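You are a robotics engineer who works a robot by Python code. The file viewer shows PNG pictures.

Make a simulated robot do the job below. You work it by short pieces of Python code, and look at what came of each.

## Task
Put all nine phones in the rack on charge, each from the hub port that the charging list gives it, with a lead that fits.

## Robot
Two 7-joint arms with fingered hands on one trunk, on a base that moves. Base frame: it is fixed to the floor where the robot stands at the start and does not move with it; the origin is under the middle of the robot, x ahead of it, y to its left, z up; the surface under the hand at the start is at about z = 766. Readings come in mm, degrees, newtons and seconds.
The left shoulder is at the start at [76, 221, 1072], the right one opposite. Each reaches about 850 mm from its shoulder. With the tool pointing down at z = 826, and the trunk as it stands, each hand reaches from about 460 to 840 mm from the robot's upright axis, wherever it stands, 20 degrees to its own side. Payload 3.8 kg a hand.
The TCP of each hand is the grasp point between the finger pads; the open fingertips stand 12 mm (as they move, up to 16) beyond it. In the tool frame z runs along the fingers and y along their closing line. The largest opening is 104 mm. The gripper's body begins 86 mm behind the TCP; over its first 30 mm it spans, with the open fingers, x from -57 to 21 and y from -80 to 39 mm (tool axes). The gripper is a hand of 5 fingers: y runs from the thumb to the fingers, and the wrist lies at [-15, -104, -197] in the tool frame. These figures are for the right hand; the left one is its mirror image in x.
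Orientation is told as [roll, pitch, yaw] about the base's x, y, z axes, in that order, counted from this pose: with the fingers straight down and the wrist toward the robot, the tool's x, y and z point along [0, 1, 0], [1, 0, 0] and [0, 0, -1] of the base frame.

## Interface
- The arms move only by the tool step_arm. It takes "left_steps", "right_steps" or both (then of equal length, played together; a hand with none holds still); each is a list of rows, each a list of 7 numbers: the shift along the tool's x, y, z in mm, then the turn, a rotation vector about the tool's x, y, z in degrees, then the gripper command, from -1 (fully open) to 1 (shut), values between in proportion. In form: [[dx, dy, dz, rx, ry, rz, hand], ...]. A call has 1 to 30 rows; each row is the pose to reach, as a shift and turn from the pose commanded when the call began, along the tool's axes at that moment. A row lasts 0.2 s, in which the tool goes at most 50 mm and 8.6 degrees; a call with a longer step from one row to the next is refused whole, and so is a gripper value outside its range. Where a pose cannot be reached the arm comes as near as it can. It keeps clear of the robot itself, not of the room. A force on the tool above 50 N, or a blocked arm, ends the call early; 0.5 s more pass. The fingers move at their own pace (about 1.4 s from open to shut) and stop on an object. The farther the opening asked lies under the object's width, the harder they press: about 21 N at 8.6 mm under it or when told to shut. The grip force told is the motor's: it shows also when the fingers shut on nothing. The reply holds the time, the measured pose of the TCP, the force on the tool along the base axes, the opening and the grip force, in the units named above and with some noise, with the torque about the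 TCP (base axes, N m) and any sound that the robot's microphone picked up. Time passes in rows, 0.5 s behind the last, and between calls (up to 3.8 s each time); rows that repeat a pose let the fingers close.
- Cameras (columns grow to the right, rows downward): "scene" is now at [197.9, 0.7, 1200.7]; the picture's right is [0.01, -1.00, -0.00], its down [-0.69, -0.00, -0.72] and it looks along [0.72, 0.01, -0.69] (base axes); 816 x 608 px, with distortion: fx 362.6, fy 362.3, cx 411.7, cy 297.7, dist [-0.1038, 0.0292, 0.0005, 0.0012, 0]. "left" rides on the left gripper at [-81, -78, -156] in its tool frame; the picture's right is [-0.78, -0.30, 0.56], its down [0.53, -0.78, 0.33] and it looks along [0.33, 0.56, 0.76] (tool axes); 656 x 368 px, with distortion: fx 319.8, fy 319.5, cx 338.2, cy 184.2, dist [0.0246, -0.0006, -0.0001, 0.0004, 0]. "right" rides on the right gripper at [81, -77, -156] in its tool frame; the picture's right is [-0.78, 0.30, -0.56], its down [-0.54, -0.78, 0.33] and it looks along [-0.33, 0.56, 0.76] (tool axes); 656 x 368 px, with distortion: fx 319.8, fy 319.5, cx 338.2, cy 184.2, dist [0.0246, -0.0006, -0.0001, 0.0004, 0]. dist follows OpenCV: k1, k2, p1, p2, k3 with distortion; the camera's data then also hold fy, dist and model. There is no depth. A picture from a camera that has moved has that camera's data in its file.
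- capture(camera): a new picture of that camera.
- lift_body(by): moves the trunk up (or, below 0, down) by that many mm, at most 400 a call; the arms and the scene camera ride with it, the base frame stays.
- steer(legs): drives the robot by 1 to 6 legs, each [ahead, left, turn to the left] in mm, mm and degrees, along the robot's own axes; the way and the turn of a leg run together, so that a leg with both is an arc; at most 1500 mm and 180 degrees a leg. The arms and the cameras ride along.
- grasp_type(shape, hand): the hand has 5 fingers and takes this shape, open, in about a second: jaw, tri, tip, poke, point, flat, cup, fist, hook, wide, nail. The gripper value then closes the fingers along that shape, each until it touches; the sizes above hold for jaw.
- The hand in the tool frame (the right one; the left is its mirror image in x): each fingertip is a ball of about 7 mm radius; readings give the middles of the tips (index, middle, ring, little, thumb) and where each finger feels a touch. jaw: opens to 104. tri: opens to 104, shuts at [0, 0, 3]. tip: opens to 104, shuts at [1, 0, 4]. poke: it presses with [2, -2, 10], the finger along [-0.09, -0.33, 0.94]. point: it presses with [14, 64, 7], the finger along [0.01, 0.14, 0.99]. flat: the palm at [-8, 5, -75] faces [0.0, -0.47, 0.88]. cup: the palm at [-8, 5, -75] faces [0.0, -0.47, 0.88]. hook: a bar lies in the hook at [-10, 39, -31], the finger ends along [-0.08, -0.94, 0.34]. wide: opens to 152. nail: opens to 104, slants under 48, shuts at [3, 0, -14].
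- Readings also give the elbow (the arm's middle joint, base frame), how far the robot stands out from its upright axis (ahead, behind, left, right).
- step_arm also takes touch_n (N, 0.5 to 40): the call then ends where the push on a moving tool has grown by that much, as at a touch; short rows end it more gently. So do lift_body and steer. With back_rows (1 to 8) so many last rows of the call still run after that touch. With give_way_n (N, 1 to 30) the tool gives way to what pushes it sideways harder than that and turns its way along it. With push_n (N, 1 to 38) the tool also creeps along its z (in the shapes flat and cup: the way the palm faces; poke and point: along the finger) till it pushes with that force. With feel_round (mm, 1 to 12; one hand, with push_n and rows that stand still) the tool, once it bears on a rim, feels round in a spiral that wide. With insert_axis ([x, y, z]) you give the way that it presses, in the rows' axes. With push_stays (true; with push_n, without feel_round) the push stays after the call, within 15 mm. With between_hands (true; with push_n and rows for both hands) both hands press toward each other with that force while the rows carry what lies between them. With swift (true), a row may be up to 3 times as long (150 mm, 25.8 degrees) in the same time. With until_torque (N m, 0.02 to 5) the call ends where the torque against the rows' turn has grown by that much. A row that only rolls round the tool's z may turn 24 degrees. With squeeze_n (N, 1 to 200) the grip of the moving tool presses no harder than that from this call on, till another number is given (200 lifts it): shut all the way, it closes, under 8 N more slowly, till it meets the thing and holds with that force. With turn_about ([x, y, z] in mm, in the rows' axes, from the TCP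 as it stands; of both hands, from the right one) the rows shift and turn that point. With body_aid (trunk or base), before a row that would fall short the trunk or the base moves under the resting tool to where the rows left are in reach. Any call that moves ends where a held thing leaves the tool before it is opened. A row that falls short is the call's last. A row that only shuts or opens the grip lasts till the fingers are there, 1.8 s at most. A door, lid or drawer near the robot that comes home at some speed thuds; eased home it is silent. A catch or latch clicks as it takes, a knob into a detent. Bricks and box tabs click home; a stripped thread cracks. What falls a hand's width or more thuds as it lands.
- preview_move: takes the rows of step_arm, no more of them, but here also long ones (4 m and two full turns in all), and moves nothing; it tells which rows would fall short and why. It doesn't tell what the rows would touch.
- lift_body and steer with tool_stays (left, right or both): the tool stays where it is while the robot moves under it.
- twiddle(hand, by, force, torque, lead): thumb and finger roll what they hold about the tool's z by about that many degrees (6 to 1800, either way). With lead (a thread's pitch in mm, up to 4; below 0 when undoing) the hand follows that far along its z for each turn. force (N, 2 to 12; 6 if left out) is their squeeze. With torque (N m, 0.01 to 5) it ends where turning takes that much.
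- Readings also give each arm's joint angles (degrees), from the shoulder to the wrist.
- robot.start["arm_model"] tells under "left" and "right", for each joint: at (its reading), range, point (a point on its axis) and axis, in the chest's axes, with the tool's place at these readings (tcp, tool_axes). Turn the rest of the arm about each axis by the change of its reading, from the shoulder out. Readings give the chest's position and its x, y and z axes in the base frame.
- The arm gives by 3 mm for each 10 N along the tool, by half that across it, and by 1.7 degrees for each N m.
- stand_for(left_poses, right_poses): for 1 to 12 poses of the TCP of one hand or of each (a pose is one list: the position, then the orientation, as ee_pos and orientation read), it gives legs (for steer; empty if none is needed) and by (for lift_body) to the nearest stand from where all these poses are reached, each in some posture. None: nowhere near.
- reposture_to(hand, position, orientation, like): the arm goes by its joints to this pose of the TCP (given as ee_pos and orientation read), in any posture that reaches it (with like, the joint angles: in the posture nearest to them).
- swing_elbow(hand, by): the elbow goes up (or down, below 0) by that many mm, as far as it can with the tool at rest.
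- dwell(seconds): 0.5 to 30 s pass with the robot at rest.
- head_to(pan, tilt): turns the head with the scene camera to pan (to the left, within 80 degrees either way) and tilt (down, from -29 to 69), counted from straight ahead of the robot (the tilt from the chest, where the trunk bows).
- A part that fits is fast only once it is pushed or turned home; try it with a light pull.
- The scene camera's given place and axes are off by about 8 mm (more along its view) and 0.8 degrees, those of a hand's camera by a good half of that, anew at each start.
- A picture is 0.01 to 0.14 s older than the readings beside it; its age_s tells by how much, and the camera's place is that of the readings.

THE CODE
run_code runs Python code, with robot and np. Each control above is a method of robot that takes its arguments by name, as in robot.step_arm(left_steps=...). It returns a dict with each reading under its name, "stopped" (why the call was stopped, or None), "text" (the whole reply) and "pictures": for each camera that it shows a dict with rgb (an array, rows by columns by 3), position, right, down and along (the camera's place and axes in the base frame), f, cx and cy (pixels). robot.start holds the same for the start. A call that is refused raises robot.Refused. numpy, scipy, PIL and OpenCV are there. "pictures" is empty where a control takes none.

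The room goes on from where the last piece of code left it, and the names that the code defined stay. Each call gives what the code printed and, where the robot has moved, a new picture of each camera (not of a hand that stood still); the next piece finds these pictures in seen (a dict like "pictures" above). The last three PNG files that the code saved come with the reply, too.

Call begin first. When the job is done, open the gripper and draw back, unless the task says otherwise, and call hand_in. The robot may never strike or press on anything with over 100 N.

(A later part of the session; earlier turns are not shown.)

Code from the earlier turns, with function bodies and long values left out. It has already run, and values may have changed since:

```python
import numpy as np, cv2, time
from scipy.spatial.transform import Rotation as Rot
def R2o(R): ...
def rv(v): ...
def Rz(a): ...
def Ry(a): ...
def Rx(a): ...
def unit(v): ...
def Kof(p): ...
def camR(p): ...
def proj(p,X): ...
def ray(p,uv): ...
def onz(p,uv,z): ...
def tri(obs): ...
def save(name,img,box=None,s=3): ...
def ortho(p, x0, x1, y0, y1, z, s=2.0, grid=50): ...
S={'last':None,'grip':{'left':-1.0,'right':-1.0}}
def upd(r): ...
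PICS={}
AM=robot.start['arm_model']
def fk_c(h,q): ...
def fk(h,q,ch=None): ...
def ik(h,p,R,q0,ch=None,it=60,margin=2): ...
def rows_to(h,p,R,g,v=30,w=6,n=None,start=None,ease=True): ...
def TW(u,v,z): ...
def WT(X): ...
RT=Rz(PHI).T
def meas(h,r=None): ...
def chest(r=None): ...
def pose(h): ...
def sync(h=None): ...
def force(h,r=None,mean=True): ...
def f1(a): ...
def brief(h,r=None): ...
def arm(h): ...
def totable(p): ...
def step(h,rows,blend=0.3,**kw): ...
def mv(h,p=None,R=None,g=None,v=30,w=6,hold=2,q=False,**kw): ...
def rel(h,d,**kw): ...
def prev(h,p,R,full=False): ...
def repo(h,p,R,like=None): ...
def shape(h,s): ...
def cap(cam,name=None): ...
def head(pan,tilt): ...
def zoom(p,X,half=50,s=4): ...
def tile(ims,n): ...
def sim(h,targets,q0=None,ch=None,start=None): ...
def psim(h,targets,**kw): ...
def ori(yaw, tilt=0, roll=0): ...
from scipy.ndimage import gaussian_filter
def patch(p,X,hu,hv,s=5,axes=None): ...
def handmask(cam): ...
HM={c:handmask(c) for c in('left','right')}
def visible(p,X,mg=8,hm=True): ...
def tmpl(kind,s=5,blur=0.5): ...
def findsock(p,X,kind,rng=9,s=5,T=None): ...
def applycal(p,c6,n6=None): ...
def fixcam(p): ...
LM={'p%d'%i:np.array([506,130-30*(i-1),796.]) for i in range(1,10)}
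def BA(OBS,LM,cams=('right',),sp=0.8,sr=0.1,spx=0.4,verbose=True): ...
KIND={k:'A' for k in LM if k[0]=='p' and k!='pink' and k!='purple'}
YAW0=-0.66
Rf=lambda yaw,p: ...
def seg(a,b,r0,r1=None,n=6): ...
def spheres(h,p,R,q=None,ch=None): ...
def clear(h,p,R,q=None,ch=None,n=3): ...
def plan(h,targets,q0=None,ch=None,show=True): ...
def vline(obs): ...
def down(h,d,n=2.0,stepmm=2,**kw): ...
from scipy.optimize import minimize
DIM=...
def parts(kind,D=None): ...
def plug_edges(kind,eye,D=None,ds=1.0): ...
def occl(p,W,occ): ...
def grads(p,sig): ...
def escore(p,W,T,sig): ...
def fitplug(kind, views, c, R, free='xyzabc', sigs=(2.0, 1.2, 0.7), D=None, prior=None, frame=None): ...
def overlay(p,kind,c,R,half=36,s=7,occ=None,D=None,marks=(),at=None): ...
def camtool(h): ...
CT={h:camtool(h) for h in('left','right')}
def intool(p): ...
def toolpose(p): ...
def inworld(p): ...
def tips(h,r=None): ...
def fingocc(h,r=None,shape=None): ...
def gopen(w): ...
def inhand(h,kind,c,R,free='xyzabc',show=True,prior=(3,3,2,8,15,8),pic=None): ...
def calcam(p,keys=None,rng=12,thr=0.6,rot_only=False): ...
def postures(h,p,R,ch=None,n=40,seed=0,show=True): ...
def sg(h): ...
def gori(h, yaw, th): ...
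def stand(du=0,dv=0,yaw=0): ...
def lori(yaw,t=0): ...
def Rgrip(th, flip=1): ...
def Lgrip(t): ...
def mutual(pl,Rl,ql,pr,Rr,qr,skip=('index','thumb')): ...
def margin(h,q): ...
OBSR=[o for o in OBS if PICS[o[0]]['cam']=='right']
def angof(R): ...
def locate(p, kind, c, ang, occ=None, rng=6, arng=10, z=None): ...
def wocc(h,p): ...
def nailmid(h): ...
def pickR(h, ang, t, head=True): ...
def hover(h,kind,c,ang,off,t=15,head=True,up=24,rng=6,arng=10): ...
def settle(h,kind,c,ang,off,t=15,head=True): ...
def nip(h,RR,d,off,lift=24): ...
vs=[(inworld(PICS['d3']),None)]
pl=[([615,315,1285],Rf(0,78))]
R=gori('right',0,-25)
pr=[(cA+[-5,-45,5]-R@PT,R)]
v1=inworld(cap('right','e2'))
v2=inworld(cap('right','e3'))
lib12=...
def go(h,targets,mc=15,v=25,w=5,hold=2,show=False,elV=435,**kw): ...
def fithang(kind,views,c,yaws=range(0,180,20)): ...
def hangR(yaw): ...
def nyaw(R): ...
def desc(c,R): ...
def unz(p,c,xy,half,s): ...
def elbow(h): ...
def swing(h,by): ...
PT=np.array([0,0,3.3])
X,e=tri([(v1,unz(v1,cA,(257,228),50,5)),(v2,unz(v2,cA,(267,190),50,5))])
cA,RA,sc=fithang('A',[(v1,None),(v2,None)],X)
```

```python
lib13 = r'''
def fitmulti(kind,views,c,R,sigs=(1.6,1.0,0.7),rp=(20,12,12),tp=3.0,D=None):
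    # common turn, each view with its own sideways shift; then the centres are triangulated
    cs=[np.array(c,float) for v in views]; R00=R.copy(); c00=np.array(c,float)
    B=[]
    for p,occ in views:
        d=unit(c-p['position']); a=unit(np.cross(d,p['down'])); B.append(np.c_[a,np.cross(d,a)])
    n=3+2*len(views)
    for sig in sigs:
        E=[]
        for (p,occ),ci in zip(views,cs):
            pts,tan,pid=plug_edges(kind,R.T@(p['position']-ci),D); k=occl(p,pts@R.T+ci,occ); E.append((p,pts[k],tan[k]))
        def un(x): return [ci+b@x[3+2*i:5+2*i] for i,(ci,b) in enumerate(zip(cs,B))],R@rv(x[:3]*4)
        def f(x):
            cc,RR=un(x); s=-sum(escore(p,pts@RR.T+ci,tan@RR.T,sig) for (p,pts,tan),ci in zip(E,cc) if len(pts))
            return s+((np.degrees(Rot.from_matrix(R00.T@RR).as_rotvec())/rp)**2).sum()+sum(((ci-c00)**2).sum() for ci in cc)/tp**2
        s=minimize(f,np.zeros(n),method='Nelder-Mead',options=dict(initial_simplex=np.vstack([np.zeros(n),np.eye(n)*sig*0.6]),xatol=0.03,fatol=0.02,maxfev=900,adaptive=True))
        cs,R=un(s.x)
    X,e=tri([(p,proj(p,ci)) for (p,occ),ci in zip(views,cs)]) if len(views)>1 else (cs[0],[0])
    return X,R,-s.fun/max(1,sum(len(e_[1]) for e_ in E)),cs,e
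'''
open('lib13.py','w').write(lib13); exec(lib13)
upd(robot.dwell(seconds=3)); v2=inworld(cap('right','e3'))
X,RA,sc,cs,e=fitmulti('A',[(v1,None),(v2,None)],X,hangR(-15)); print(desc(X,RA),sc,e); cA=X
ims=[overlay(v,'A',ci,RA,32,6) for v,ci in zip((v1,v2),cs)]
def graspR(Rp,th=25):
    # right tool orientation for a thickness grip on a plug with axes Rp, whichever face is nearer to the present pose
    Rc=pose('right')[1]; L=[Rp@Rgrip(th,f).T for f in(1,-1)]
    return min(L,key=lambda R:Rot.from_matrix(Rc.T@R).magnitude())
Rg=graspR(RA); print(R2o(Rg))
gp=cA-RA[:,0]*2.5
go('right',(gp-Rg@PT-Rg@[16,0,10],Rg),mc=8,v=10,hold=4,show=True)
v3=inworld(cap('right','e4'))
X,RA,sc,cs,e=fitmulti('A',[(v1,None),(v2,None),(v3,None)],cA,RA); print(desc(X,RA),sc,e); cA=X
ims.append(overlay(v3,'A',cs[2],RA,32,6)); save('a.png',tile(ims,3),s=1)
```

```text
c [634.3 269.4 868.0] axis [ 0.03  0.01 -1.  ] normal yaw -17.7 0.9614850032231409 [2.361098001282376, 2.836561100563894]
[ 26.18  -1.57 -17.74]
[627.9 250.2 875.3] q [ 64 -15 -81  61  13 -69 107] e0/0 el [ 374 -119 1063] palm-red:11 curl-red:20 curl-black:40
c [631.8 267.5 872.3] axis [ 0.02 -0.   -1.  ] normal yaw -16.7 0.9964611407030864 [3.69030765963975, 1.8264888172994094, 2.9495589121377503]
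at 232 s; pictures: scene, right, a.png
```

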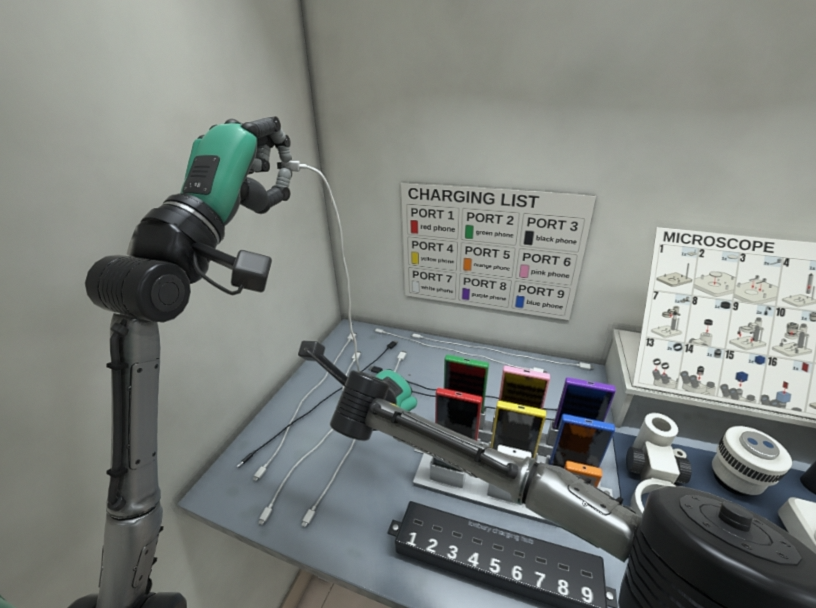

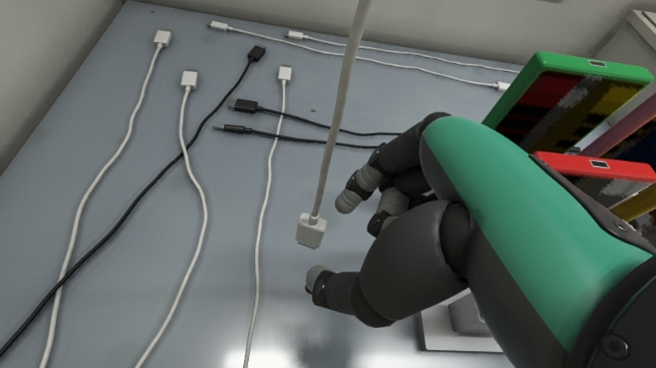

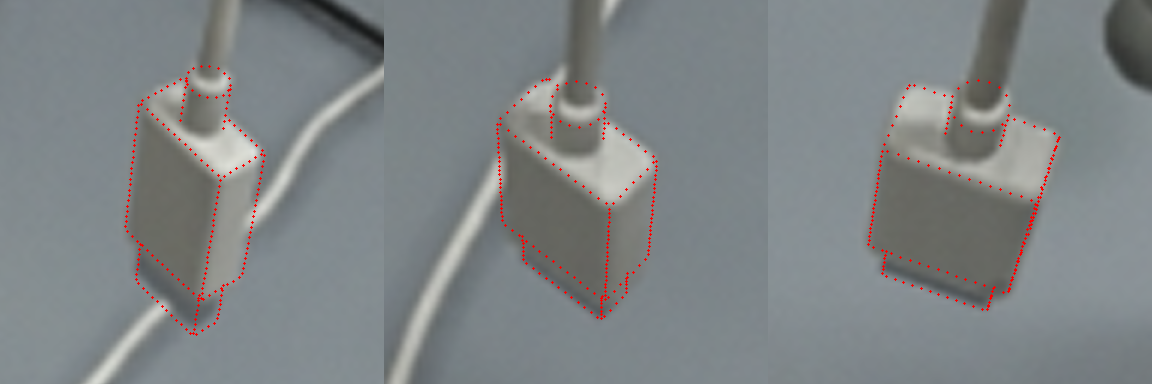

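```python
X2,e=tri([(v,proj(v,ci)) for v,ci in zip((v2,v3),cs[1:])]); print(X2,e)
cA=X2; Rg=graspR(RA); gp=cA-RA[:,0]*2.5
go('right',(gp-Rg@PT,Rg),mc=8,v=5,hold=4)
c=cap('right','e5'); v4=inworld(c); tp,tR=toolpose(c); i,t=tips('right')
X,R4,sc,cs4,e=fitmulti('A',[(v4,wocc('right',c))],cA,RA); print(desc(X,R4),sc,'tool',tR.T@(X-tp))
im1=overlay(v4,'A',X,R4,45,5,marks=[tp+tR@i,tp+tR@t])
r=step('right',[[0,0,0,0,0,0,1]]*6,squeeze_n=5); brief('right'); print(tips('right'))
aR,bR,im2=inhand('right','A',tR.T@(X-tp)*[1,0,1]+[0,-1,0],tR.T@R4,prior=(3,1,3,5,8,5))
save('a.png',tile([im1,im2],2),s=1)
```

```text
[632.13 266.35 873.84] [0.3051252357591783, 0.3428984915716132]
c [632.4 266.1 874.0] axis [ 0.03 -0.01 -1.  ] normal yaw -19.1 0.9467289081687326 tool [-2.22 -0.51  5.05]
R p [632.0 265.8 879.0] o [25.1 -1.2 -16.6] F [0.1 -0.0 -0.1] gap 2.8 gf 4.4 {'right_touch': [[0.8, 4.3, 4.7], None, None, None, [-0.4, -3.7, 3.8]], "right joints allow a turn about the tool's z of": [10.0, -110.0]} 
(array([ 0.9, 10.1,  4. ]), array([-0.4, -9.7,  2.8]))
in hand c [-3.0 -0.1 5.7] axis [-0.45 -0.07  0.89] width [ 0.89 -0.01  0.46] theta 27.1 sc 1.08
at 236 s; pictures: scene, right, a.png
```

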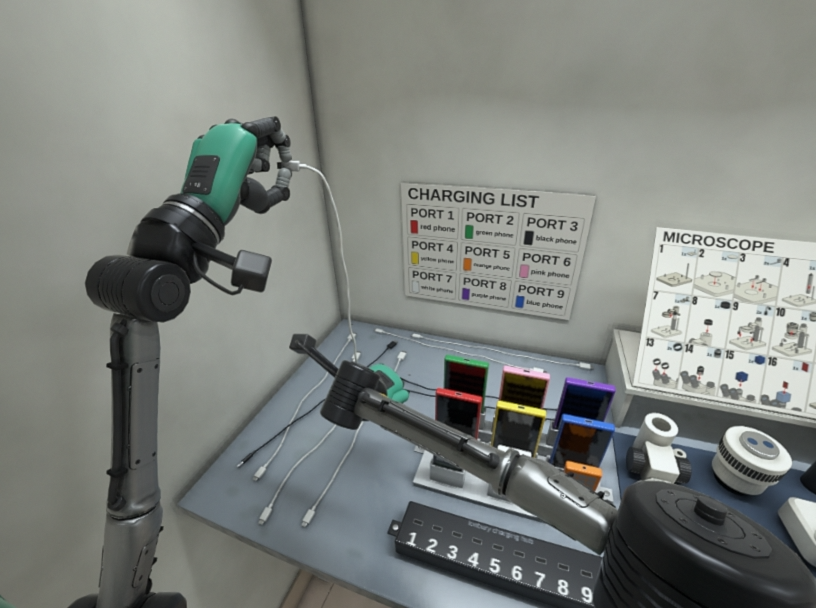

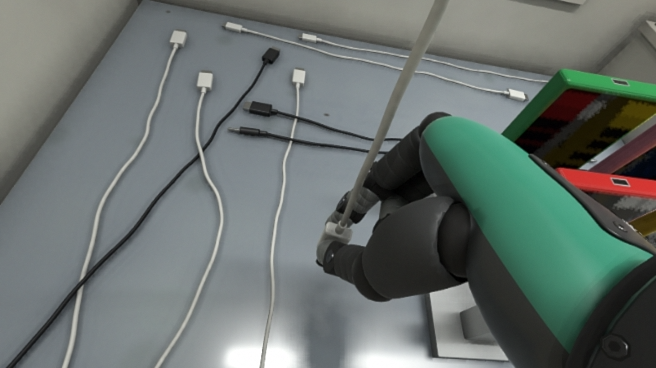

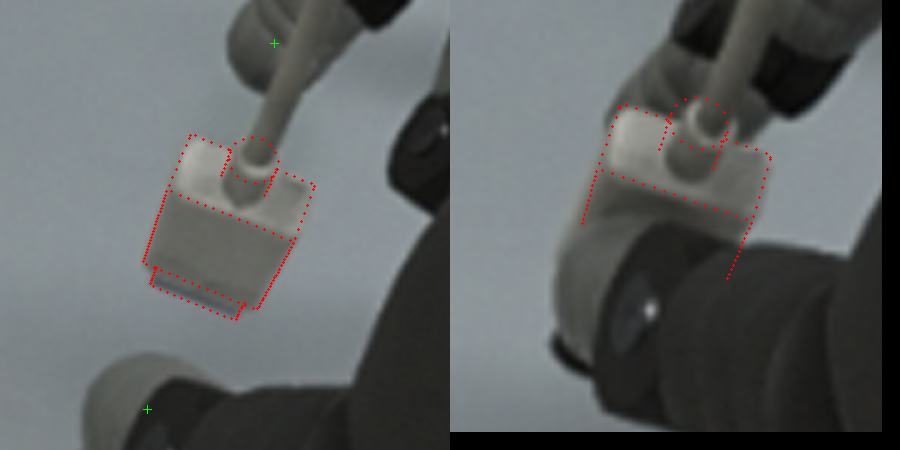

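```python
r=step('right',[[0,0,0,0,0,0,1]]*5,squeeze_n=200); brief('right'); print(tips('right'))
aR,bR,im2=inhand('right','A',aR,bR,prior=(3,1,3,5,8,5))
def blocked(eye,X,sph):
    d=eye-X; L=np.linalg.norm(d); d=d/L; v=sph[:,:3]-X; t=np.clip(v@d,0,L); return (np.linalg.norm(v-t[:,None]*d,axis=1)-sph[:,3]).min()
rng=np.random.default_rng(2); res=[]; t0=time.time()
qLn=np.array([10,10,10,125,40,-50,10.]); qRn=np.array([55,10,-65,100,25,-70,90.])
fake=dict(PICS['l3']); fake['position']=CT['left'][0]; fake['right'],fake['down'],fake['along']=CT['left'][1].T
for i in range(6000):
    spot=np.array([rng.uniform(500,600),rng.uniform(100,220),rng.uniform(960,1100)]); yaw,pit,rol=rng.uniform(-80,20),rng.uniform(20,100),rng.uniform(-60,60)
    uv=(rng.uniform(470,570),rng.uniform(100,280)); dist=rng.uniform(130,170)
    Rl=Rf(yaw,pit)@Rz(rol); pl=spot-Rl@(CT['left'][0]+ray(fake,uv)*dist); eye=pl+Rl@CT['left'][0]; vd=unit(spot-eye)
    if vd[2]<-0.55 or clear('left',pl,Rl,n=1)[0][0]<70: continue
    ql,e=ik('left',pl,Rl,qLn,it=20)
    if e>1 or margin('left',ql)<10 or fk('left',ql)[2][3][1]>400: continue
    good=[]
    for ry in [-20,0,20,40,60,80,100]:
        Rr=gori('right',ry,-25); pr=spot+[0,0,10]; qr,e=ik('right',pr,Rr,qRn,it=20)
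        if e>1 or margin('right',qr)<6: continue
        m=mutual(pl,Rl,ql,pr,Rr,qr,skip=()); sph=np.vstack(list(spheres('right',pr,Rr).values()))
        if m[0]>25 and blocked(eye,spot-[0,0,3],sph)>3: good.append(ry)
    if len(good)>=4: res.append((len(good),np.round(spot),round(yaw),round(pit),round(rol),np.round(uv),round(dist),np.round(pl),np.round(ql).astype(int),vd,good))
    if time.time()-t0>90: break
res.sort(key=lambda x:-x[0]); print(i,len(res))
for x in res[:14]: print(*x)
```

```text
R p [632.1 265.8 879.0] o [25.1 -1.2 -16.6] F [0.0 -0.3 0.1] gap 2.4 gf 21.0 {'right_touch': [[0.9, 3.8, 2.9], None, None, None, [-0.9, -4.3, 2.8]], "right joints allow a turn about the tool's z of": [10.0, -110.0]} 
(array([1.7, 7.2, 4.3]), array([-1.7, -8.2,  2.1]))
in hand c [-4.6 -0.4 7.2] axis [-0.45 -0.12  0.89] width [ 0.89 -0.02  0.45] theta 26.8 sc 1.17
4112 877
7 [ 557.  117. 1038.] -19 55 -18 [494. 114.] 154 [594. 208. 999.] [-15   7   7 134  30 -26  -4] [ 0.95 -0.31 -0.06] [-20, 0, 20, 40, 60, 80, 100]
7 [508. 127. 963.] 5 95 4 [549. 125.] 141 [527. 240. 996.] [-26  14  -3 116  21  49 -20] [ 0.87 -0.18  0.47] [-20, 0, 20, 40, 60, 80, 100]
7 [517. 190. 967.] -70 29 -43 [551. 104.] 142 [596. 262. 905.] [  3  35  10 105  78 -61 -25] [ 0.4  -0.77 -0.5 ] [-20, 0, 20, 40, 60, 80, 100]
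7 [529. 117. 974.] -47 55 -46 [535. 219.] 170 [578. 202. 946.] [-16  13  12 125  65 -32  -9] [ 0.72 -0.59 -0.37] [-20, 0, 20, 40, 60, 80, 100]
7 [502. 177. 976.] -34 59 -53 [569. 269.] 170 [537. 280. 952.] [-27   5  21 133  60 -25   1] [ 0.79 -0.46 -0.41] [-20, 0, 20, 40, 60, 80, 100]
7 [ 539.  175. 1050.] -2 89 7 [523. 165.] 147 [ 564.  270. 1089.] [-23  27   7 129  36  26 -19] [ 0.92 -0.19  0.34] [-20, 0, 20, 40, 60, 80, 100]
7 [ 547.  180. 1067.] -53 76 -45 [492. 167.] 130 [ 629.  209. 1016.] [ -2  13  13 111 103 -34 -34] [ 0.77 -0.63  0.09] [-20, 0, 20, 40, 60, 80, 100]
7 [530. 184. 991.] -4 84 -33 [538. 193.] 165 [534. 286. 965.] [-29   8   2 119  40  35   1] [0.98 0.01 0.21] [-20, 0, 20, 40, 60, 80, 100]
7 [542. 148. 969.] 10 78 -14 [498. 141.] 148 [548. 249. 954.] [-26 -12   3 118  12  30  -8] [0.95 0.17 0.28] [-20, 0, 20, 40, 60, 80, 100]
7 [508. 195. 961.] -33 35 -41 [512. 118.] 133 [540. 282. 896.] [-21  10  20 131  39 -44   2] [ 0.84 -0.32 -0.44] [-20, 0, 20, 40, 60, 80, 100]
7 [540. 107. 962.] 8 97 16 [540. 212.] 156 [ 527.  186. 1029.] [-26   7  -6 122   7  42 -28] [ 0.94 -0.02  0.34] [-20, 0, 20, 40, 60, 80, 100]
7 [ 516.  154. 1001.] -18 75 -47 [471. 153.] 165 [531. 216. 940.] [-33   3  -2 126  43  18   4] [0.99 0.01 0.11] [-20, 0, 20, 40, 60, 80, 100]
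7 [ 583.  113. 1045.] -29 75 -49 [556. 166.] 156 [625. 198. 981.] [-12   2   3 119  48  -4   3] [ 0.93 -0.37  0.09] [-20, 0, 20, 40, 60, 80, 100]
7 [508. 177. 993.] -70 61 -59 [510. 254.] 148 [584. 215. 954.] [ -5  18  17 112  88 -52 -13] [ 0.48 -0.77 -0.42] [-20, 0, 20, 40, 60, 80, 100]
at 237 s; pictures: scene
```

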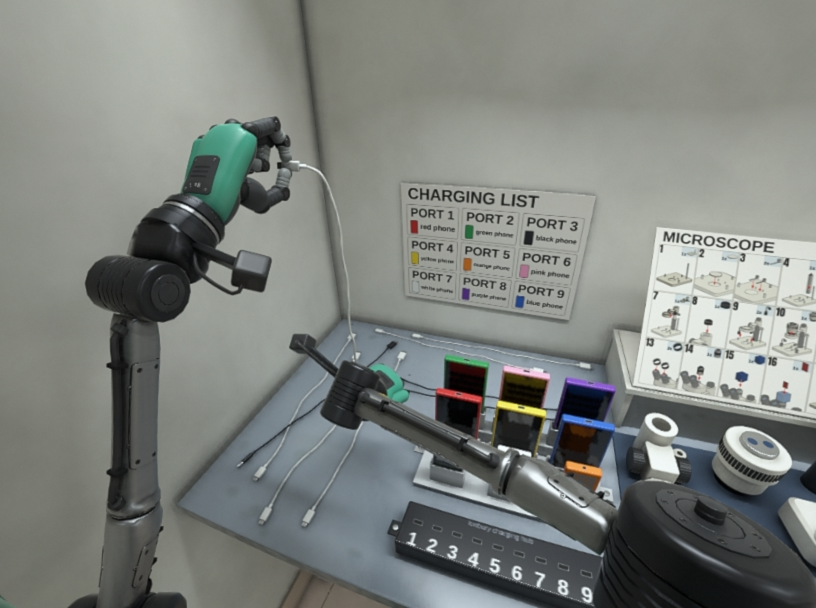

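```python
fakeL=intool(PICS['l3'])
SPOT=np.array([535,175,1030.]); RlM=Rf(-30,65)@Rz(-25); plM=SPOT-RlM@(CT['left'][0]+ray(fakeL,(520,190))*145); print(plM,unit(SPOT-plM-RlM@CT['left'][0]))
go('right',[([590,240,930],gori('right',-10,-25)),(SPOT+[0,0,12],gori('right',-15,-25))],mc=15,v=15,show=True)
ok,w,q=plan('left',[([615,310,1150],Rf(-10,70)),(plM,RlM)])
print(mutual(plM,RlM,q,*pose('right'),np.array(S['last']['right_joint angles']),skip=()))
```

```text
[ 597.16  253.5  1014.63] [ 0.89 -0.44 -0.1 ]
[590.0 240.0 930.0] q [ 71  -7 -83  78  25 -75 105] e0/0 el [ 401 -159 1089] palm-red:43 curl-red:45 curl-black:65
[535.0 175.0 1042.0] q [ 77   2 -74 104  31 -98 110] e0/0 el [ 418 -206 1117] curl-red:78 index-red:84 palm-red:86
[615.0 310.0 1150.0] q [ -7  30  22 132  50 -17  -9] e0/0 el [115 378 956] elbow-wallL:74 upper-wallL:112 wrist-wallL:114
[597.2 253.5 1014.6] q [-21  40   9 125  67   2  -5] e0/0 el [ 69 410 989] elbow-wallL:42 upper-wallL:80 fore-wallL:83
(78, 'cam', 'thumb')
at 242 s; pictures: scene, right
```

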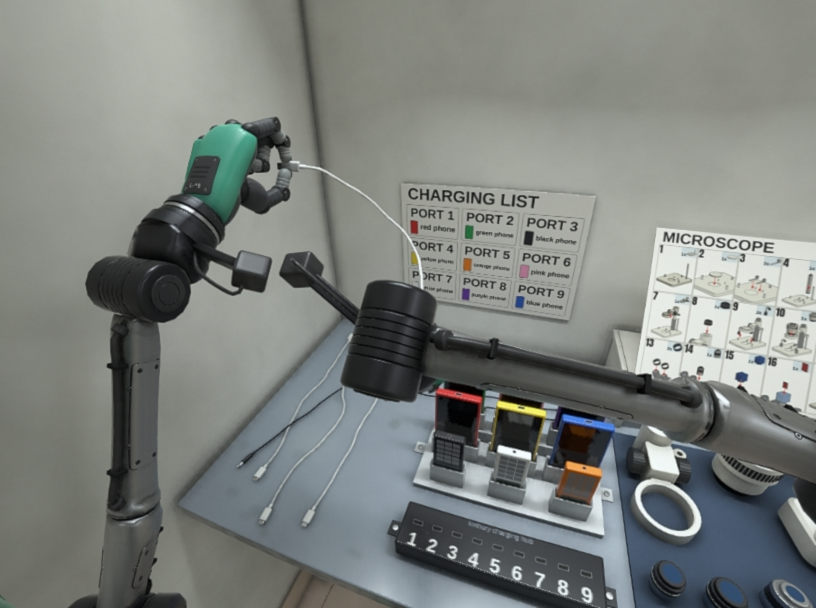

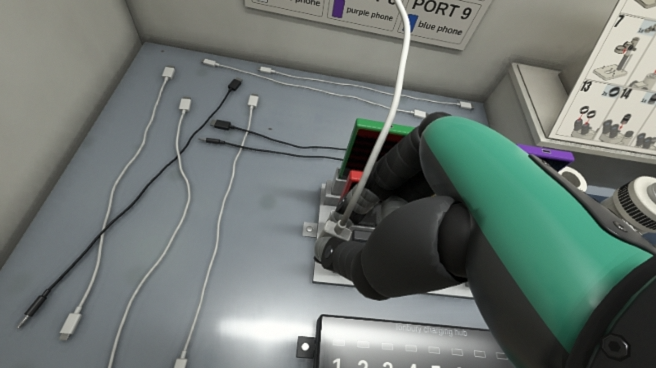

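```python
lib14 = r'''
def other(h): return 'left' if h=='right' else 'right'
def margin(h,q): rg=np.array(AM[h]['range']); return np.minimum(q-rg[:,0],rg[:,1]-q).min()
def jq(h): return np.array(S['last'][h+'_joint angles'],float)
def mut(A,B,skip=()):
    best=(1e9,'','')
    for ka,a in A.items():
        for kb,b in B.items():
            if ka in skip and kb in skip: continue
            d=(np.linalg.norm(a[:,None,:3]-b[None,:,:3],axis=2)-a[:,None,3]-b[None,:,3]).min()
            if d<best[0]: best=(round(float(d)),ka,'o.'+kb)
    return best
IGN={('index','table'),('thumb','table'),('curl','table')}
def plan(h,targets,q0=None,ch=None,show=True,skip=(),oth=None):
    q=np.array(S['last'][h+'_joint angles'] if q0 is None else q0,float); p0,Rc=pose(h) if q0 is None else fk(h,q,ch)[:2]
    o=other(h); B=oth or spheres(o,*pose(o),jq(o)); ok=True; worst=1e9
    for p,R in targets:
        p=np.array(p,float); d=Rot.from_matrix(Rc.T@R).as_rotvec()
        n=max(1,int(np.linalg.norm(p-p0)/20),int(np.degrees(np.linalg.norm(d))/5)); emax=0; cl={}; q6=[]
        for i in range(1,n+1):
            pi,Ri=p0+(p-p0)*i/n,Rc@Rot.from_rotvec(d*i/n).as_matrix()
            q,e=ik(h,pi,Ri,q,ch,it=15); emax=max(emax,e); q6.append(abs(q[5]))
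            for c in clear(h,pi,Ri,q,ch,n=6)+[mut(spheres(h,pi,Ri,q,ch),B,skip)]:
                if c[1:] not in IGN: cl[c[1:]]=min(cl.get(c[1:],1e9),c[0])
        cl=sorted((v,)+k for k,v in cl.items())[:3]; worst=min(worst,cl[0][0]); ok&=emax<3
        if show: print(f1(p),'q',np.round(q).astype(int),'e%.0f/%.0f'%(e,emax),'el',np.round(fk(h,q,ch)[2][3]).astype(int),' '.join('%s-%s:%d'%(a,b,v) for v,a,b in cl),'SING' if min(q6)<8 else '')
        p0,Rc=p,R
    return ok,worst,q
def go(h,targets,mc=15,v=25,w=5,hold=2,show=False,skip=(),**kw):
    if isinstance(targets,tuple): targets=[targets]
    ok,worst,q=plan(h,targets,show=show,skip=skip)
    now=plan(h,[pose(h)],show=False,skip=skip)[1]
    if not ok or worst<min(mc,now-2):
        if not show: plan(h,targets,skip=skip)
        raise RuntimeError('plan refused: reach %s clearance %s'%(ok,worst))
    for i,(p,R) in enumerate(targets):
        r=mv(h,p,R,v=v,w=w,hold=hold if i==len(targets)-1 else 0,q=True,**kw)
        if r['stopped'] or r['err'][0]>9 or r['err'][1]>4: raise RuntimeError('move ended short')
    return r
'''
open('lib14.py','w').write(lib14); exec(lib14)
swing('left',-15)
RlM=Rf(-30,50)@Rz(-15); plM=SPOT-RlM@(CT['left'][0]+ray(fakeL,(520,170))*145); print(plM,unit(SPOT-plM-RlM@CT['left'][0]))
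plan('left',[([625,350,1240],Rf(0,65)),([630,320,1080],Rf(-15,50)),(plM,RlM)]);
```

```text
left q [20.0, 15.5, 20.0, 136.5, 26.8, -39.8, -2.7] elbow [240.0 309.0 943.9] chest [97.9 -0.6 1205.2]
[ 602.01  253.41 1017.63] [ 0.82 -0.49 -0.3 ]
[625.0 350.0 1240.0] q [ 19  22  25 133  34 -50  -2] e0/0 el [228 342 950] cam-o.cam:-4 elbow-wallL:110 wrist-wallL:112 
[630.0 320.0 1080.0] q [  1  27  24 125  59 -44 -20] e0/0 el [149 364 946] cam-o.cam:13 wrist-wallL:86 elbow-wallL:88 
[602.0 253.4 1017.6] q [ -8  19  19 127  64 -40 -22] e0/0 el [107 326 930] cam-o.thumb:68 wrist-wallL:96 elbow-wallL:98
at 242 s; pictures: scene
```

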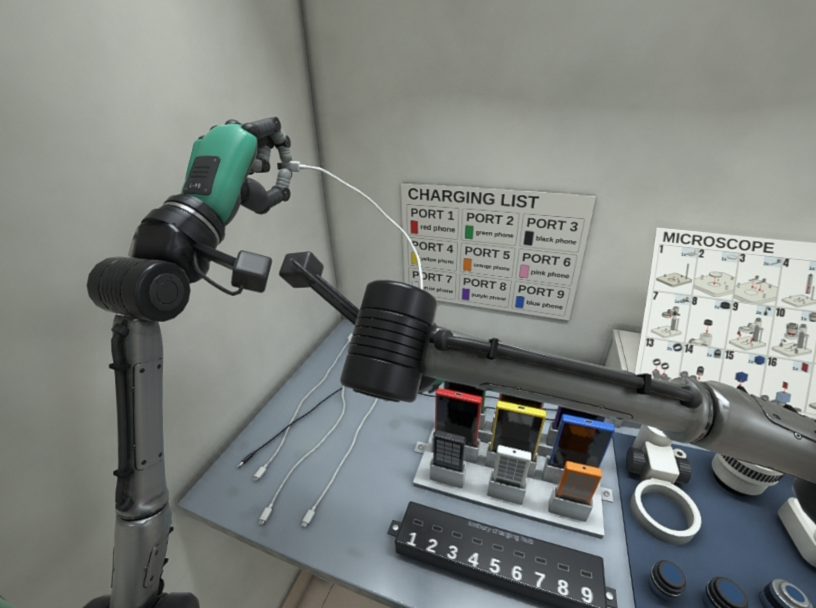

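```python
go('right',(SPOT+[0,-35,12],gori('right',10,-25)),v=10,show=True)
go('left',[([625,345,1240],Rf(0,65)),([630,320,1080],Rf(-15,50)),(plM,RlM)],v=15,w=4,show=True)
MV=[]
for ry in [-15,25,65]:
    go('right',(SPOT+[0,0,12],gori('right',ry,-25)),v=15,hold=3); MV.append((cap('left'),cap('right')))
save('a.png',tile([zoom(m[0],SPOT+[0,0,3],60,4) for m in MV],3),s=1)
```

```text
[535.0 140.0 1042.0] q [ 84  20 -78 111  49 -73  90] e0/0 el [ 417 -295 1152] cam-o.cam:-7 index-red:151 curl-red:160 
[625.0 345.0 1240.0] q [ 19  22  24 134  32 -50  -1] e0/0 el [228 338 950] cam-o.cam:61 elbow-wallL:114 wrist-wallL:117 
[630.0 320.0 1080.0] q [  1  27  24 125  59 -43 -20] e0/0 el [148 364 947] cam-o.cam:78 wrist-wallL:86 elbow-wallL:88 
[602.0 253.4 1017.6] q [ -8  20  19 127  64 -39 -22] e0/0 el [106 327 931] wrist-wallL:96 elbow-wallL:97 fore-wallL:106 
L p [603.3 250.0 1020.5] o [-17.0 -47.9 -7.4] F [-0.2 0.0 -0.2] gap 4.2 gf 9.4 {'left_touch': [[-1.8, 2.9, -8.7], None, None, None, [-2.8, -7.6, -9.3]], "left joints allow a turn about the tool's z of": [200.0, -30.0]} 
   err 4.6 mm 0.2 deg
at 257 s; pictures: scene, right, left, a.png
```

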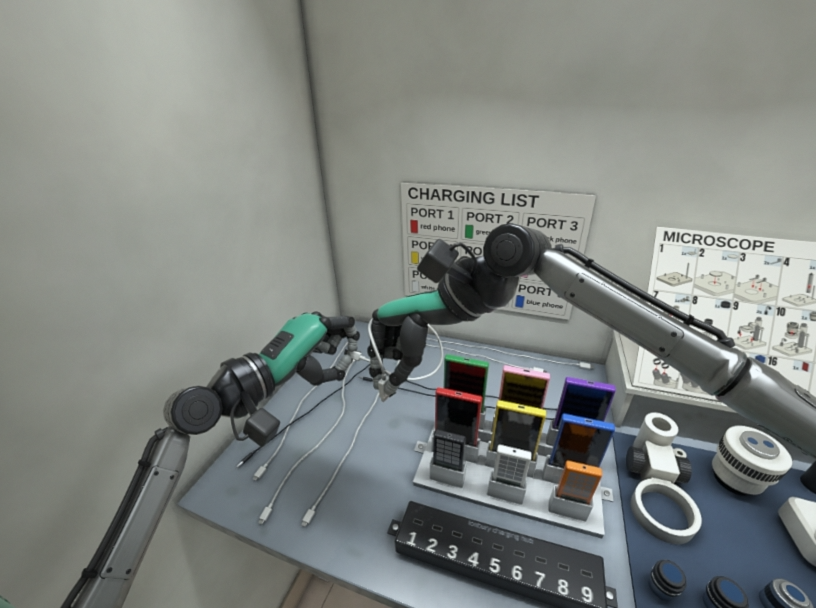

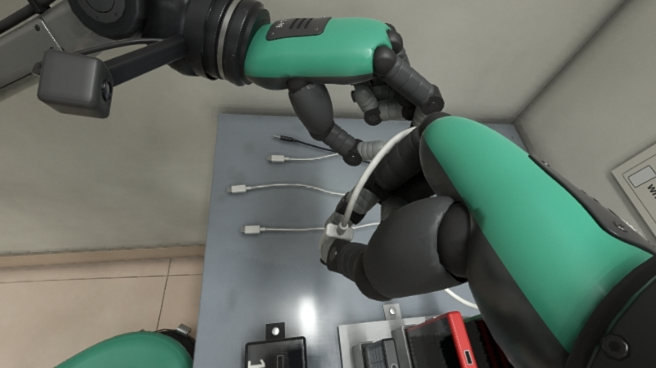

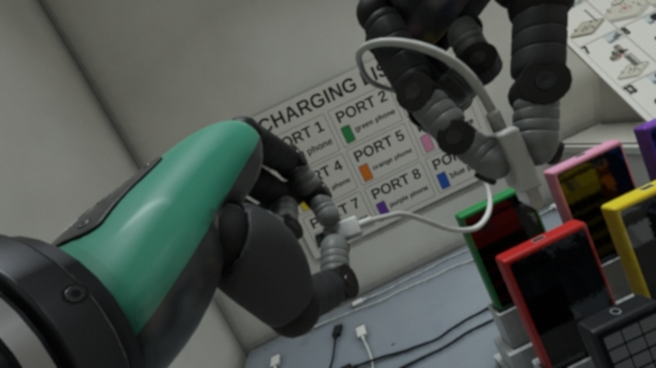

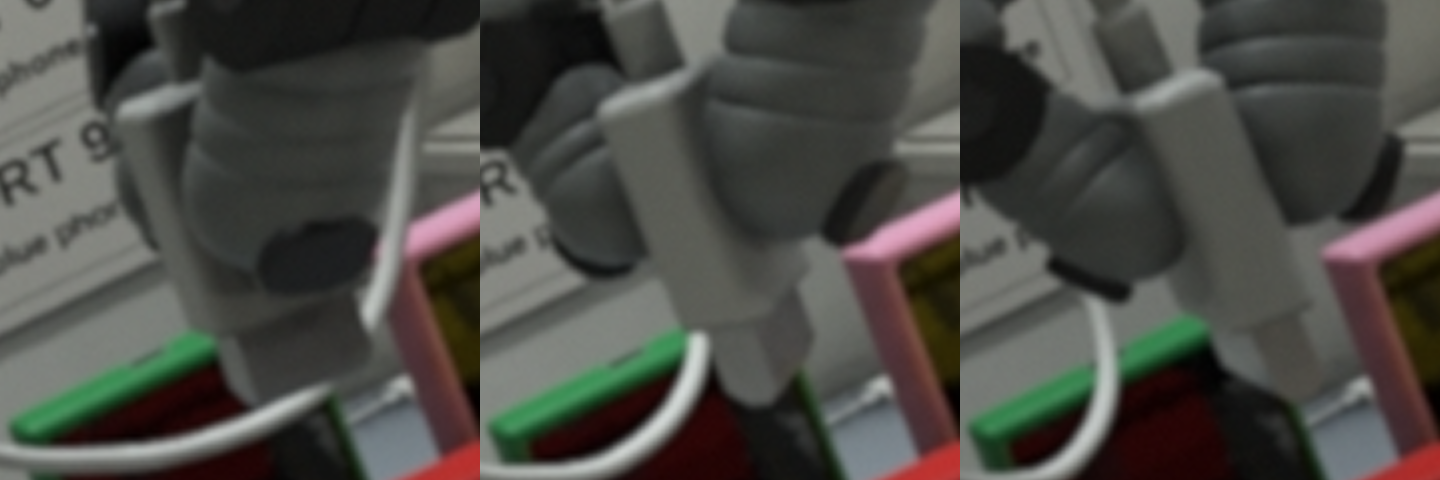

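```python
lib15 = r'''
def reframe(p,tp,tR):
    q=dict(p); q['position']=tR.T@(p['position']-tp); q['right'],q['down'],q['along']=(tR.T@camR(p)).T; return q
def views_in_right(MV):
    vs=[]
    for l,r in MV:
        tp,tR=toolpose(r); occ=fingocc('right',r['rd']); vs.append((reframe(inworld(l) if l['cam']=='left' else l,tp,tR),occ))
    return vs
def occl(p,W,occ):
    if occ is None: return np.ones(len(W),bool)
    d=p['position']-W; L=np.linalg.norm(d,axis=1); d=d/L[:,None]
    v=occ[None,:,:3]-W[:,None]; t=(v*d[:,None]).sum(2); dist=np.linalg.norm(v-t[...,None]*d[:,None],axis=2)
    return ~((dist<occ[None,:,3])&(t>1.5)&(t<L[:,None]-25)).any(1)
def hdesc(c,R,kind):
    a=R[:,0]; tip=c+a*(DIM[kind]['L']/2+DIM[kind]['sl'])
    return 'c %s tip %s theta %.1f lean %.1f twist %.1f'%(f1(c),f1(tip),np.degrees(np.arctan2(-a[0],a[2])),np.degrees(np.arcsin(a[1])),np.degrees(np.arcsin(R[1,1]*np.sign(R[0,1]))))
'''
open('lib15.py','w').write(lib15); exec(lib15)
vs=views_in_right(MV)
X,Rr_,sc,cs,e=fitmulti('A',vs,[-2.5,0,6],Rgrip(26,np.sign(bR[1,2])),sigs=(2.5,1.6,1.1),tp=2); print(hdesc(X,Rr_,'A'),sc,e); print(np.array(cs))
for L in [21,23,25]:
  for sl in [7,8,9,10,12]:
    D=dict(DIM['A'],L=L,sl=sl); o=fitmulti('A',vs,X,Rr_,sigs=(1.2,),D=D,tp=2); print(L,sl,round(o[2],3),end=' | ')
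save('a.png',tile([overlay(v[0],'A',ci,Rr_,60,4,v[1]) for v,ci in zip(vs,cs)],3),s=1)
```

```text
c [-1.2 -0.2 3.9] tip [-10.1 -0.5 23.5] theta 24.5 lean -0.9 twist -12.2 1.1308028037723175 [1.5053500770018364, 1.2186364139573878, 1.4066695021664541]
[[-1.64  0.72  3.52]
 [-1.82  0.72  4.  ]
 [-2.15 -0.58  4.11]]
21 7 1.079 | 21 8 1.125 | 21 9 1.155 | 21 10 1.152 | 21 12 1.1 | 23 7 1.187 | 23 8 1.188 | 23 9 1.162 | 23 10 1.16 | 23 12 1.14 | 25 7 1.146 | 25 8 1.128 | 25 9 1.107 | 25 10 1.088 | 25 12 1.052 |
at 257 s; pictures: a.png
```

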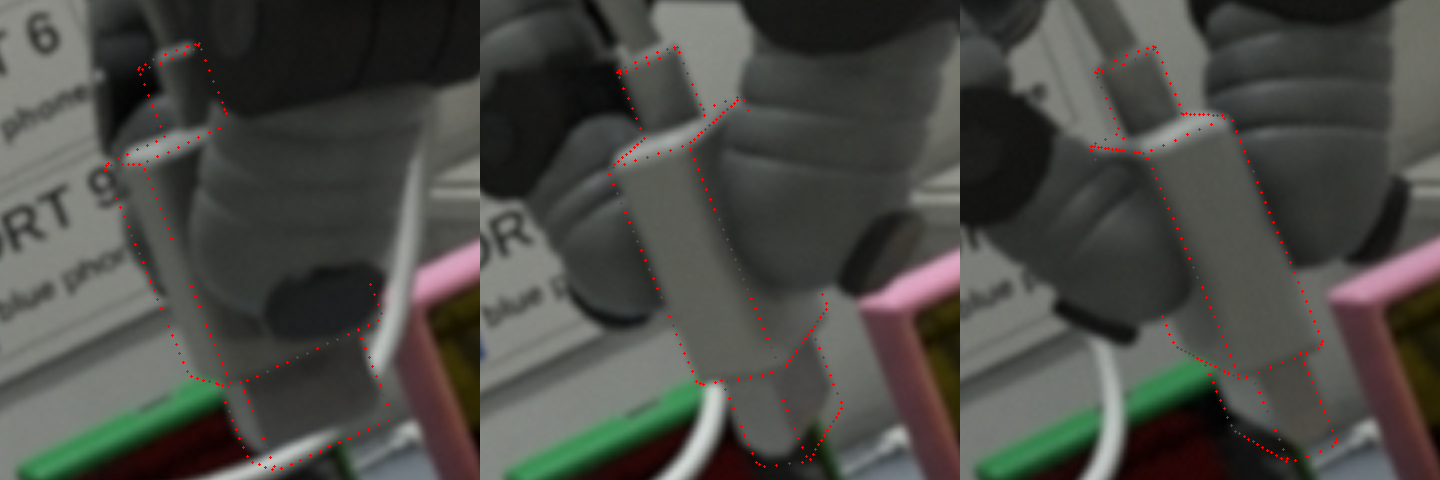

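```python
DIM['A'].update(L=22.8,W=15.2,H=7.4,sl=8.5,rr=2.5)
own=(intool(MV[-1][1]),fingocc('right',MV[-1][1]['rd']))
X,Rr_,sc,cs,e=fitmulti('A',vs+[own],X,Rr_,sigs=(1.5,1.0),tp=2); print(hdesc(X,Rr_,'A'),sc,e); print(np.array(cs))
for i,v in enumerate(vs+[own]):
    o=fitmulti('A',[v],cs[i],Rr_,sigs=(1.0,),tp=2); print(hdesc(o[0],o[1],'A'),round(o[2],2))
i,t=tips('right'); print(i,t)
save('a.png',tile([overlay(own[0],'A',cs[-1],Rr_,30,8,own[1]),overlay(vs[2][0],'A',cs[2],Rr_,60,4,vs[2][1],marks=[i,t])],2),s=1)
```

```text
c [-1.7 -0.2 3.5] tip [-9.6 -0.7 21.8] theta 23.4 lean -1.5 twist -12.3 1.1621763324179946 [1.8712305376517748, 2.725099411874675, 0.8400962525838415, 1.58969979274393]
[[-1.27 -0.06  2.96]
 [-0.97  0.19  4.2 ]
 [-1.09 -0.44  3.61]
 [-2.47 -0.7   3.54]]
c [-1.0 0.1 2.8] tip [-8.8 -2.3 21.0] theta 23.2 lean -6.7 twist -14.3 1.22
c [-1.0 0.2 4.2] tip [-8.7 -0.2 22.5] theta 22.9 lean -1.0 twist -13.3 1.19
c [-1.1 -0.6 3.8] tip [-7.7 -1.1 22.6] theta 19.3 lean -1.4 twist -10.5 1.11
c [-2.9 -1.2 3.6] tip [-11.3 -2.3 21.6] theta 25.0 lean -3.2 twist -6.7 1.36
[1.4 7.6 3.4] [-2.3 -7.   2.6]
at 257 s; pictures: a.png
```

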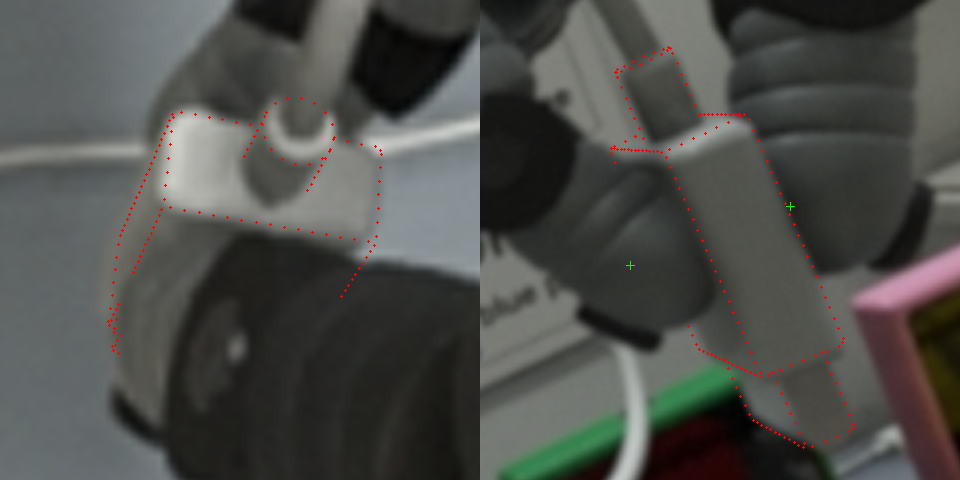

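```python
lib16 = r'''
def tipof(c,R,kind): return np.array(c)+R[:,0]*(DIM[kind]['L']/2+DIM[kind]['sl'])
def insR(Rp,yaw=None):
    # tool orientation that puts the held plug (axes Rp in the tool frame) straight down with its faces square to the socket
    y=YAW0 if yaw is None else yaw
    L=[hangR(y+k)@Rp.T for k in(0,180)]
    return max(L,key=lambda R:(Rz(y).T@R)[0,1])
def sockfix(h,keys,rng=4,thr=0.6,name=None):
    p=cap(h,name); w=inworld(p); D=[]
    for k in keys:
        if visible(w,LM[k],8):
            Y,sc=findsock(w,LM[k],KIND[k],rng=rng)
            if sc>thr: D.append((k,Y-LM[k],sc))
    tp,tR=toolpose(p); return w,tp,tR,D
'''
open('lib16.py','w').write(lib16); exec(lib16)
cH=np.array([-2.2,-0.5,3.6]); RH=Rr_.copy(); tipH=tipof(cH,RH,'A'); Ri=insR(RH); print(tipH,R2o(Ri))
T=LM['p1']
go('right',[([520,140,980],gori('right',20,-25)),(T+[0,-30,60]-Ri@tipH,Ri),(T+[0,-30,14]-Ri@tipH,Ri)],v=15,hold=3,show=True,mc=12)
w,tp,tR,D=sockfix('right',['p1','p2','p3']); print(D, tp-pose('right')[0])
```

```text
[-10.1   -1.01  21.86] [ 23.38  -1.48 -12.93]
[520.0 140.0 980.0] q [ 76  23 -80 112  47 -63  79] e0/0 el [ 402 -310 1114] index-o.index:53 index-o.thumb:80 cam-o.cam:101 
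[508.8 96.5 880.2] q [ 63  21 -89 116  15 -85 115] e0/0 el [ 377 -298 1052] index-black:53 index-white:64 cam-o.cam:65 
[508.8 96.5 834.2] q [ 60  21 -93 111  10 -80 117] e0/0 el [ 367 -297 1037] index-rack:35 index-hub:42 thumb-hub:42 
[('p1', array([-1.21, -0.07,  0.  ]), 0.9039140343666077)] [ 1.06 -0.06  0.32]
at 263 s; pictures: scene, right
```

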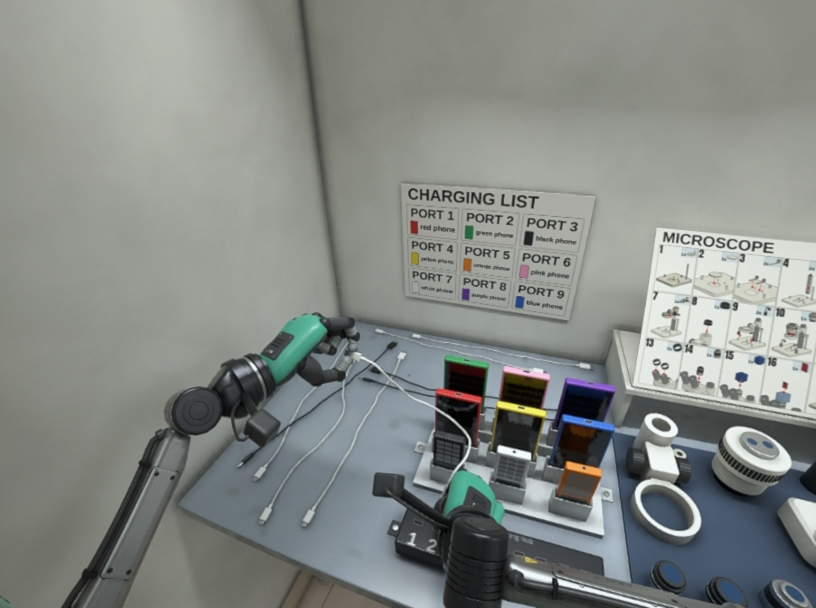

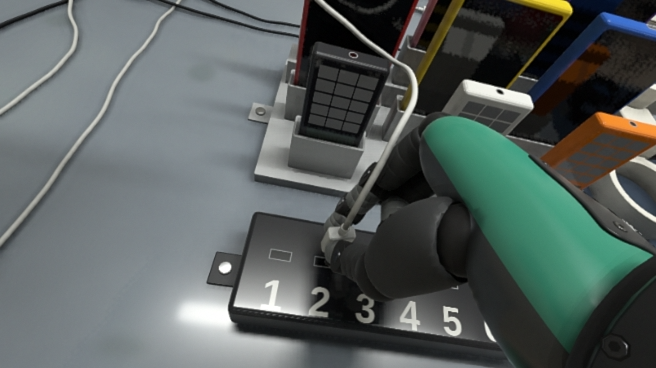

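```python
C,N,X,E=BA(OBSR,LM,verbose=False)
HC=np.array([500.,5.,796.25]); HS=3; HU,HV=32,140
def hp(g): g=np.sqrt(g.astype(np.float32).mean(2)+4); return gaussian_filter(g,0.4*HS)-gaussian_filter(g,3*HS)
def pmask(p,X,hu,hv,s):
    q=dict(p); m=(1-cv2.dilate(HM[p['cam']],np.ones((7,7),np.uint8))) if p['cam'] in HM else np.ones(p['rgb'].shape[:2],np.uint8)
    q['rgb']=np.repeat(m[...,None]*255,3,2).astype(np.uint8); return cv2.erode((patch(q,X,hu,hv,s)[...,0]>250).astype(np.uint8),np.ones((3*s,3*s),np.uint8))>0
st=[]
for n in ['s2','s3','s4','s5','v0','v1','v3','v4','v5','start_right']:
    q=applycal(PICS[n],C['right'],N[n]); off=np.mean([X[k]-LM[k] for k in X if KIND[k]=='A'],0)
    g=hp(patch(q,HC+off,HU,HV,HS)); m=pmask(q,HC+off,HU,HV,HS); g[~m]=np.nan; st.append(g)
import warnings; warnings.simplefilter('ignore')
HMAP=np.nan_to_num(np.nanmedian(np.array(st),0)).astype(np.float32)
lib17 = r'''
def hubreg(w,vc,rng=4,hv=50):
    # where the hub's top appears in picture w, against the map; uses the strip of digits and ports round vc
    vc=float(np.clip(round(vc),HC[1]-HV+hv,HC[1]+HV-hv)); j0=int(round((HC[1]+HV-(vc+hv))*HS)); T=HMAP[int(12*HS):int(58*HS),j0:j0+2*hv*HS]
    Xc=np.array([HC[0]+HU-35,vc,HC[2]]); g=hp(patch(w,Xc,23+rng,hv+rng,HS)); m=pmask(w,Xc,23+rng,hv+rng,HS).astype(np.float32)
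    g=g*m; num=cv2.matchTemplate(g,T,cv2.TM_CCORR); den=np.sqrt(cv2.matchTemplate(g*g,np.ones_like(T),cv2.TM_CCORR)*cv2.matchTemplate(m,T*T,cv2.TM_CCORR))+1e-6
    M=num/den; i,j=np.unravel_index(M.argmax(),M.shape)
    def sub(a,k): return 0 if k in(0,len(a)-1) else 0.5*(a[k-1]-a[k+1])/(a[k-1]-2*a[k]+a[k+1])
    return np.array([rng-(i+sub(M[:,j],i))/HS,rng-(j+sub(M[i],j))/HS,0]),float(M.max())
'''
open('lib17.py','w').write(lib17); exec(lib17)
print(hubreg(w,110))
def aim(T,up,tip,R,reg,n=3,tol=0.45):
    for it in range(n):
        p=cap('right'); w=inworld(p); tp,tR=toolpose(p); d,sc=reg(w)
        e=(T+d)-(tp+tR@tip); print('  socket shift',f1(d),'sc %.2f'%sc,'socket minus tip',f1(e))
        e[2]+=up
        if np.linalg.norm(e[:2])<tol and abs(e[2])<1.5: break
        rel('right',e,q=True,hold=3,v=10)
    return w,tp,tR,d
go('right',(T+[0,0,6]-Ri@tipH,Ri),v=10,hold=3,mc=10)
w,tp,tR,d=aim(T,4,tipH,Ri,lambda w:hubreg(w,T[1]))
save('a.png',np.vstack([np.clip(128+HMAP*40,0,255).astype(np.uint8)]),s=1)
```

```text
(array([-1.04,  0.13,  0.  ]), 0.797706127166748)
  socket shift [-1.4 1.1 0.0] sc 0.83 socket minus tip [-3.4 0.6 -7.0]
  socket shift [-1.7 0.9 0.0] sc 0.86 socket minus tip [-0.3 0.5 -3.7]
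  socket shift [-0.3 1.1 0.0] sc 0.87 socket minus tip [0.9 -0.2 -4.4]
at 267 s; pictures: scene, right, a.png
```

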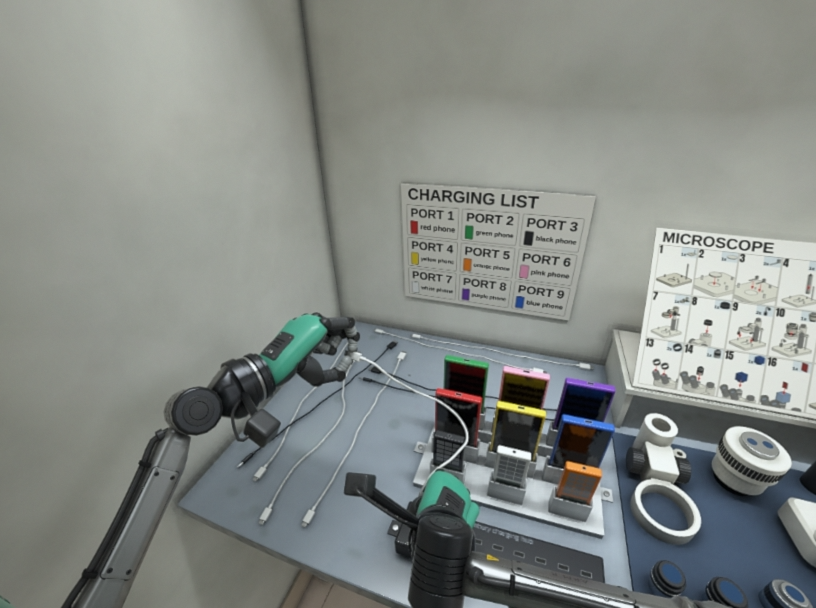

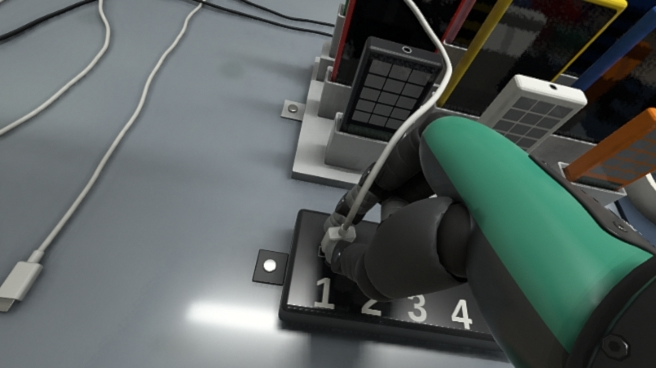

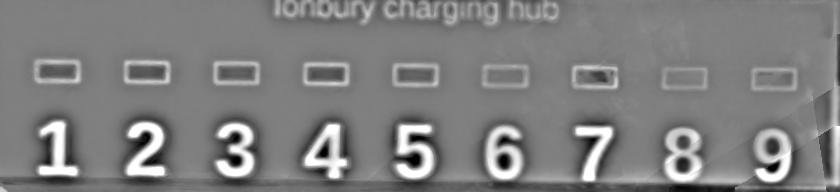

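```python
def state(T,tip,reg,lab=''):
    p=cap('right'); w=inworld(p); tp,tR=toolpose(p); d,sc=reg(w); e=(tp+tR@tip)-(T+d)
    print(lab,'tip minus socket',f1(e),'sc %.2f'%sc,'F',f1(force('right')),'cmd z %.1f'%((pose('right')[0]+pose('right')[1]@tip)[2]-T[2]),S['last']['stopped'] and 'STOP' or '',[S['last'][k] for k in S['last'] if 'sound' in k or 'heard' in k]); return e,p
reg=lambda w:hubreg(w,T[1])
e,p0=state(T,tipH,reg)
def dn(h,d,n,stepmm=0.7,**kw):
    p,R=pose(h); k=min(30,max(1,int(np.ceil(d/stepmm))))
    return step(h,[list(R.T@np.array([0,0,-d*(i+1)/k]))+[0,0,0,S['grip'][h]] for i in range(k)],touch_n=n,**kw)
r=dn('right',13,2.5); e,p1=state(T,tipH,reg); print(r['text'][-600:])
```

```text
tip minus socket [-0.8 0.3 4.0] sc 0.87 F [0.6 -0.5 -0.1] cmd z 3.4  []
 tip minus socket [-0.6 -0.3 0.8] sc 0.87 F [-0.4 -0.3 1.4] cmd z 0.6 STOP []
[58.6, 14.1, -93.8, 104.3, 8.8, -80.0, 118.2]
right_elbow: [291.3, -348.3, 1028.9]
right joints allow a turn about the tool's z of: [100.0, -360.0]
trunk travel left (down, up): [-277.0, 180.0]
robot x, y, heading: [98.1, -24.7, -14.6]
stands out: [517.0, 392.0, 411.0, 332.0]
chest position: [93.6, -24.5, 1205.1]
chest axes: [[0.9638, -0.2522, -0.0863], [0.2531, 0.9674, -0.0001], [0.0835, -0.0218, 0.9963]]
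head pan, tilt: [19.9, 25.0]
stopped in row 6 (right hand): the force on the tool changed by as much as was asked; the commanded pose now lies on the row's line, as far along as the tool got
at 269 s; pictures: scene
```

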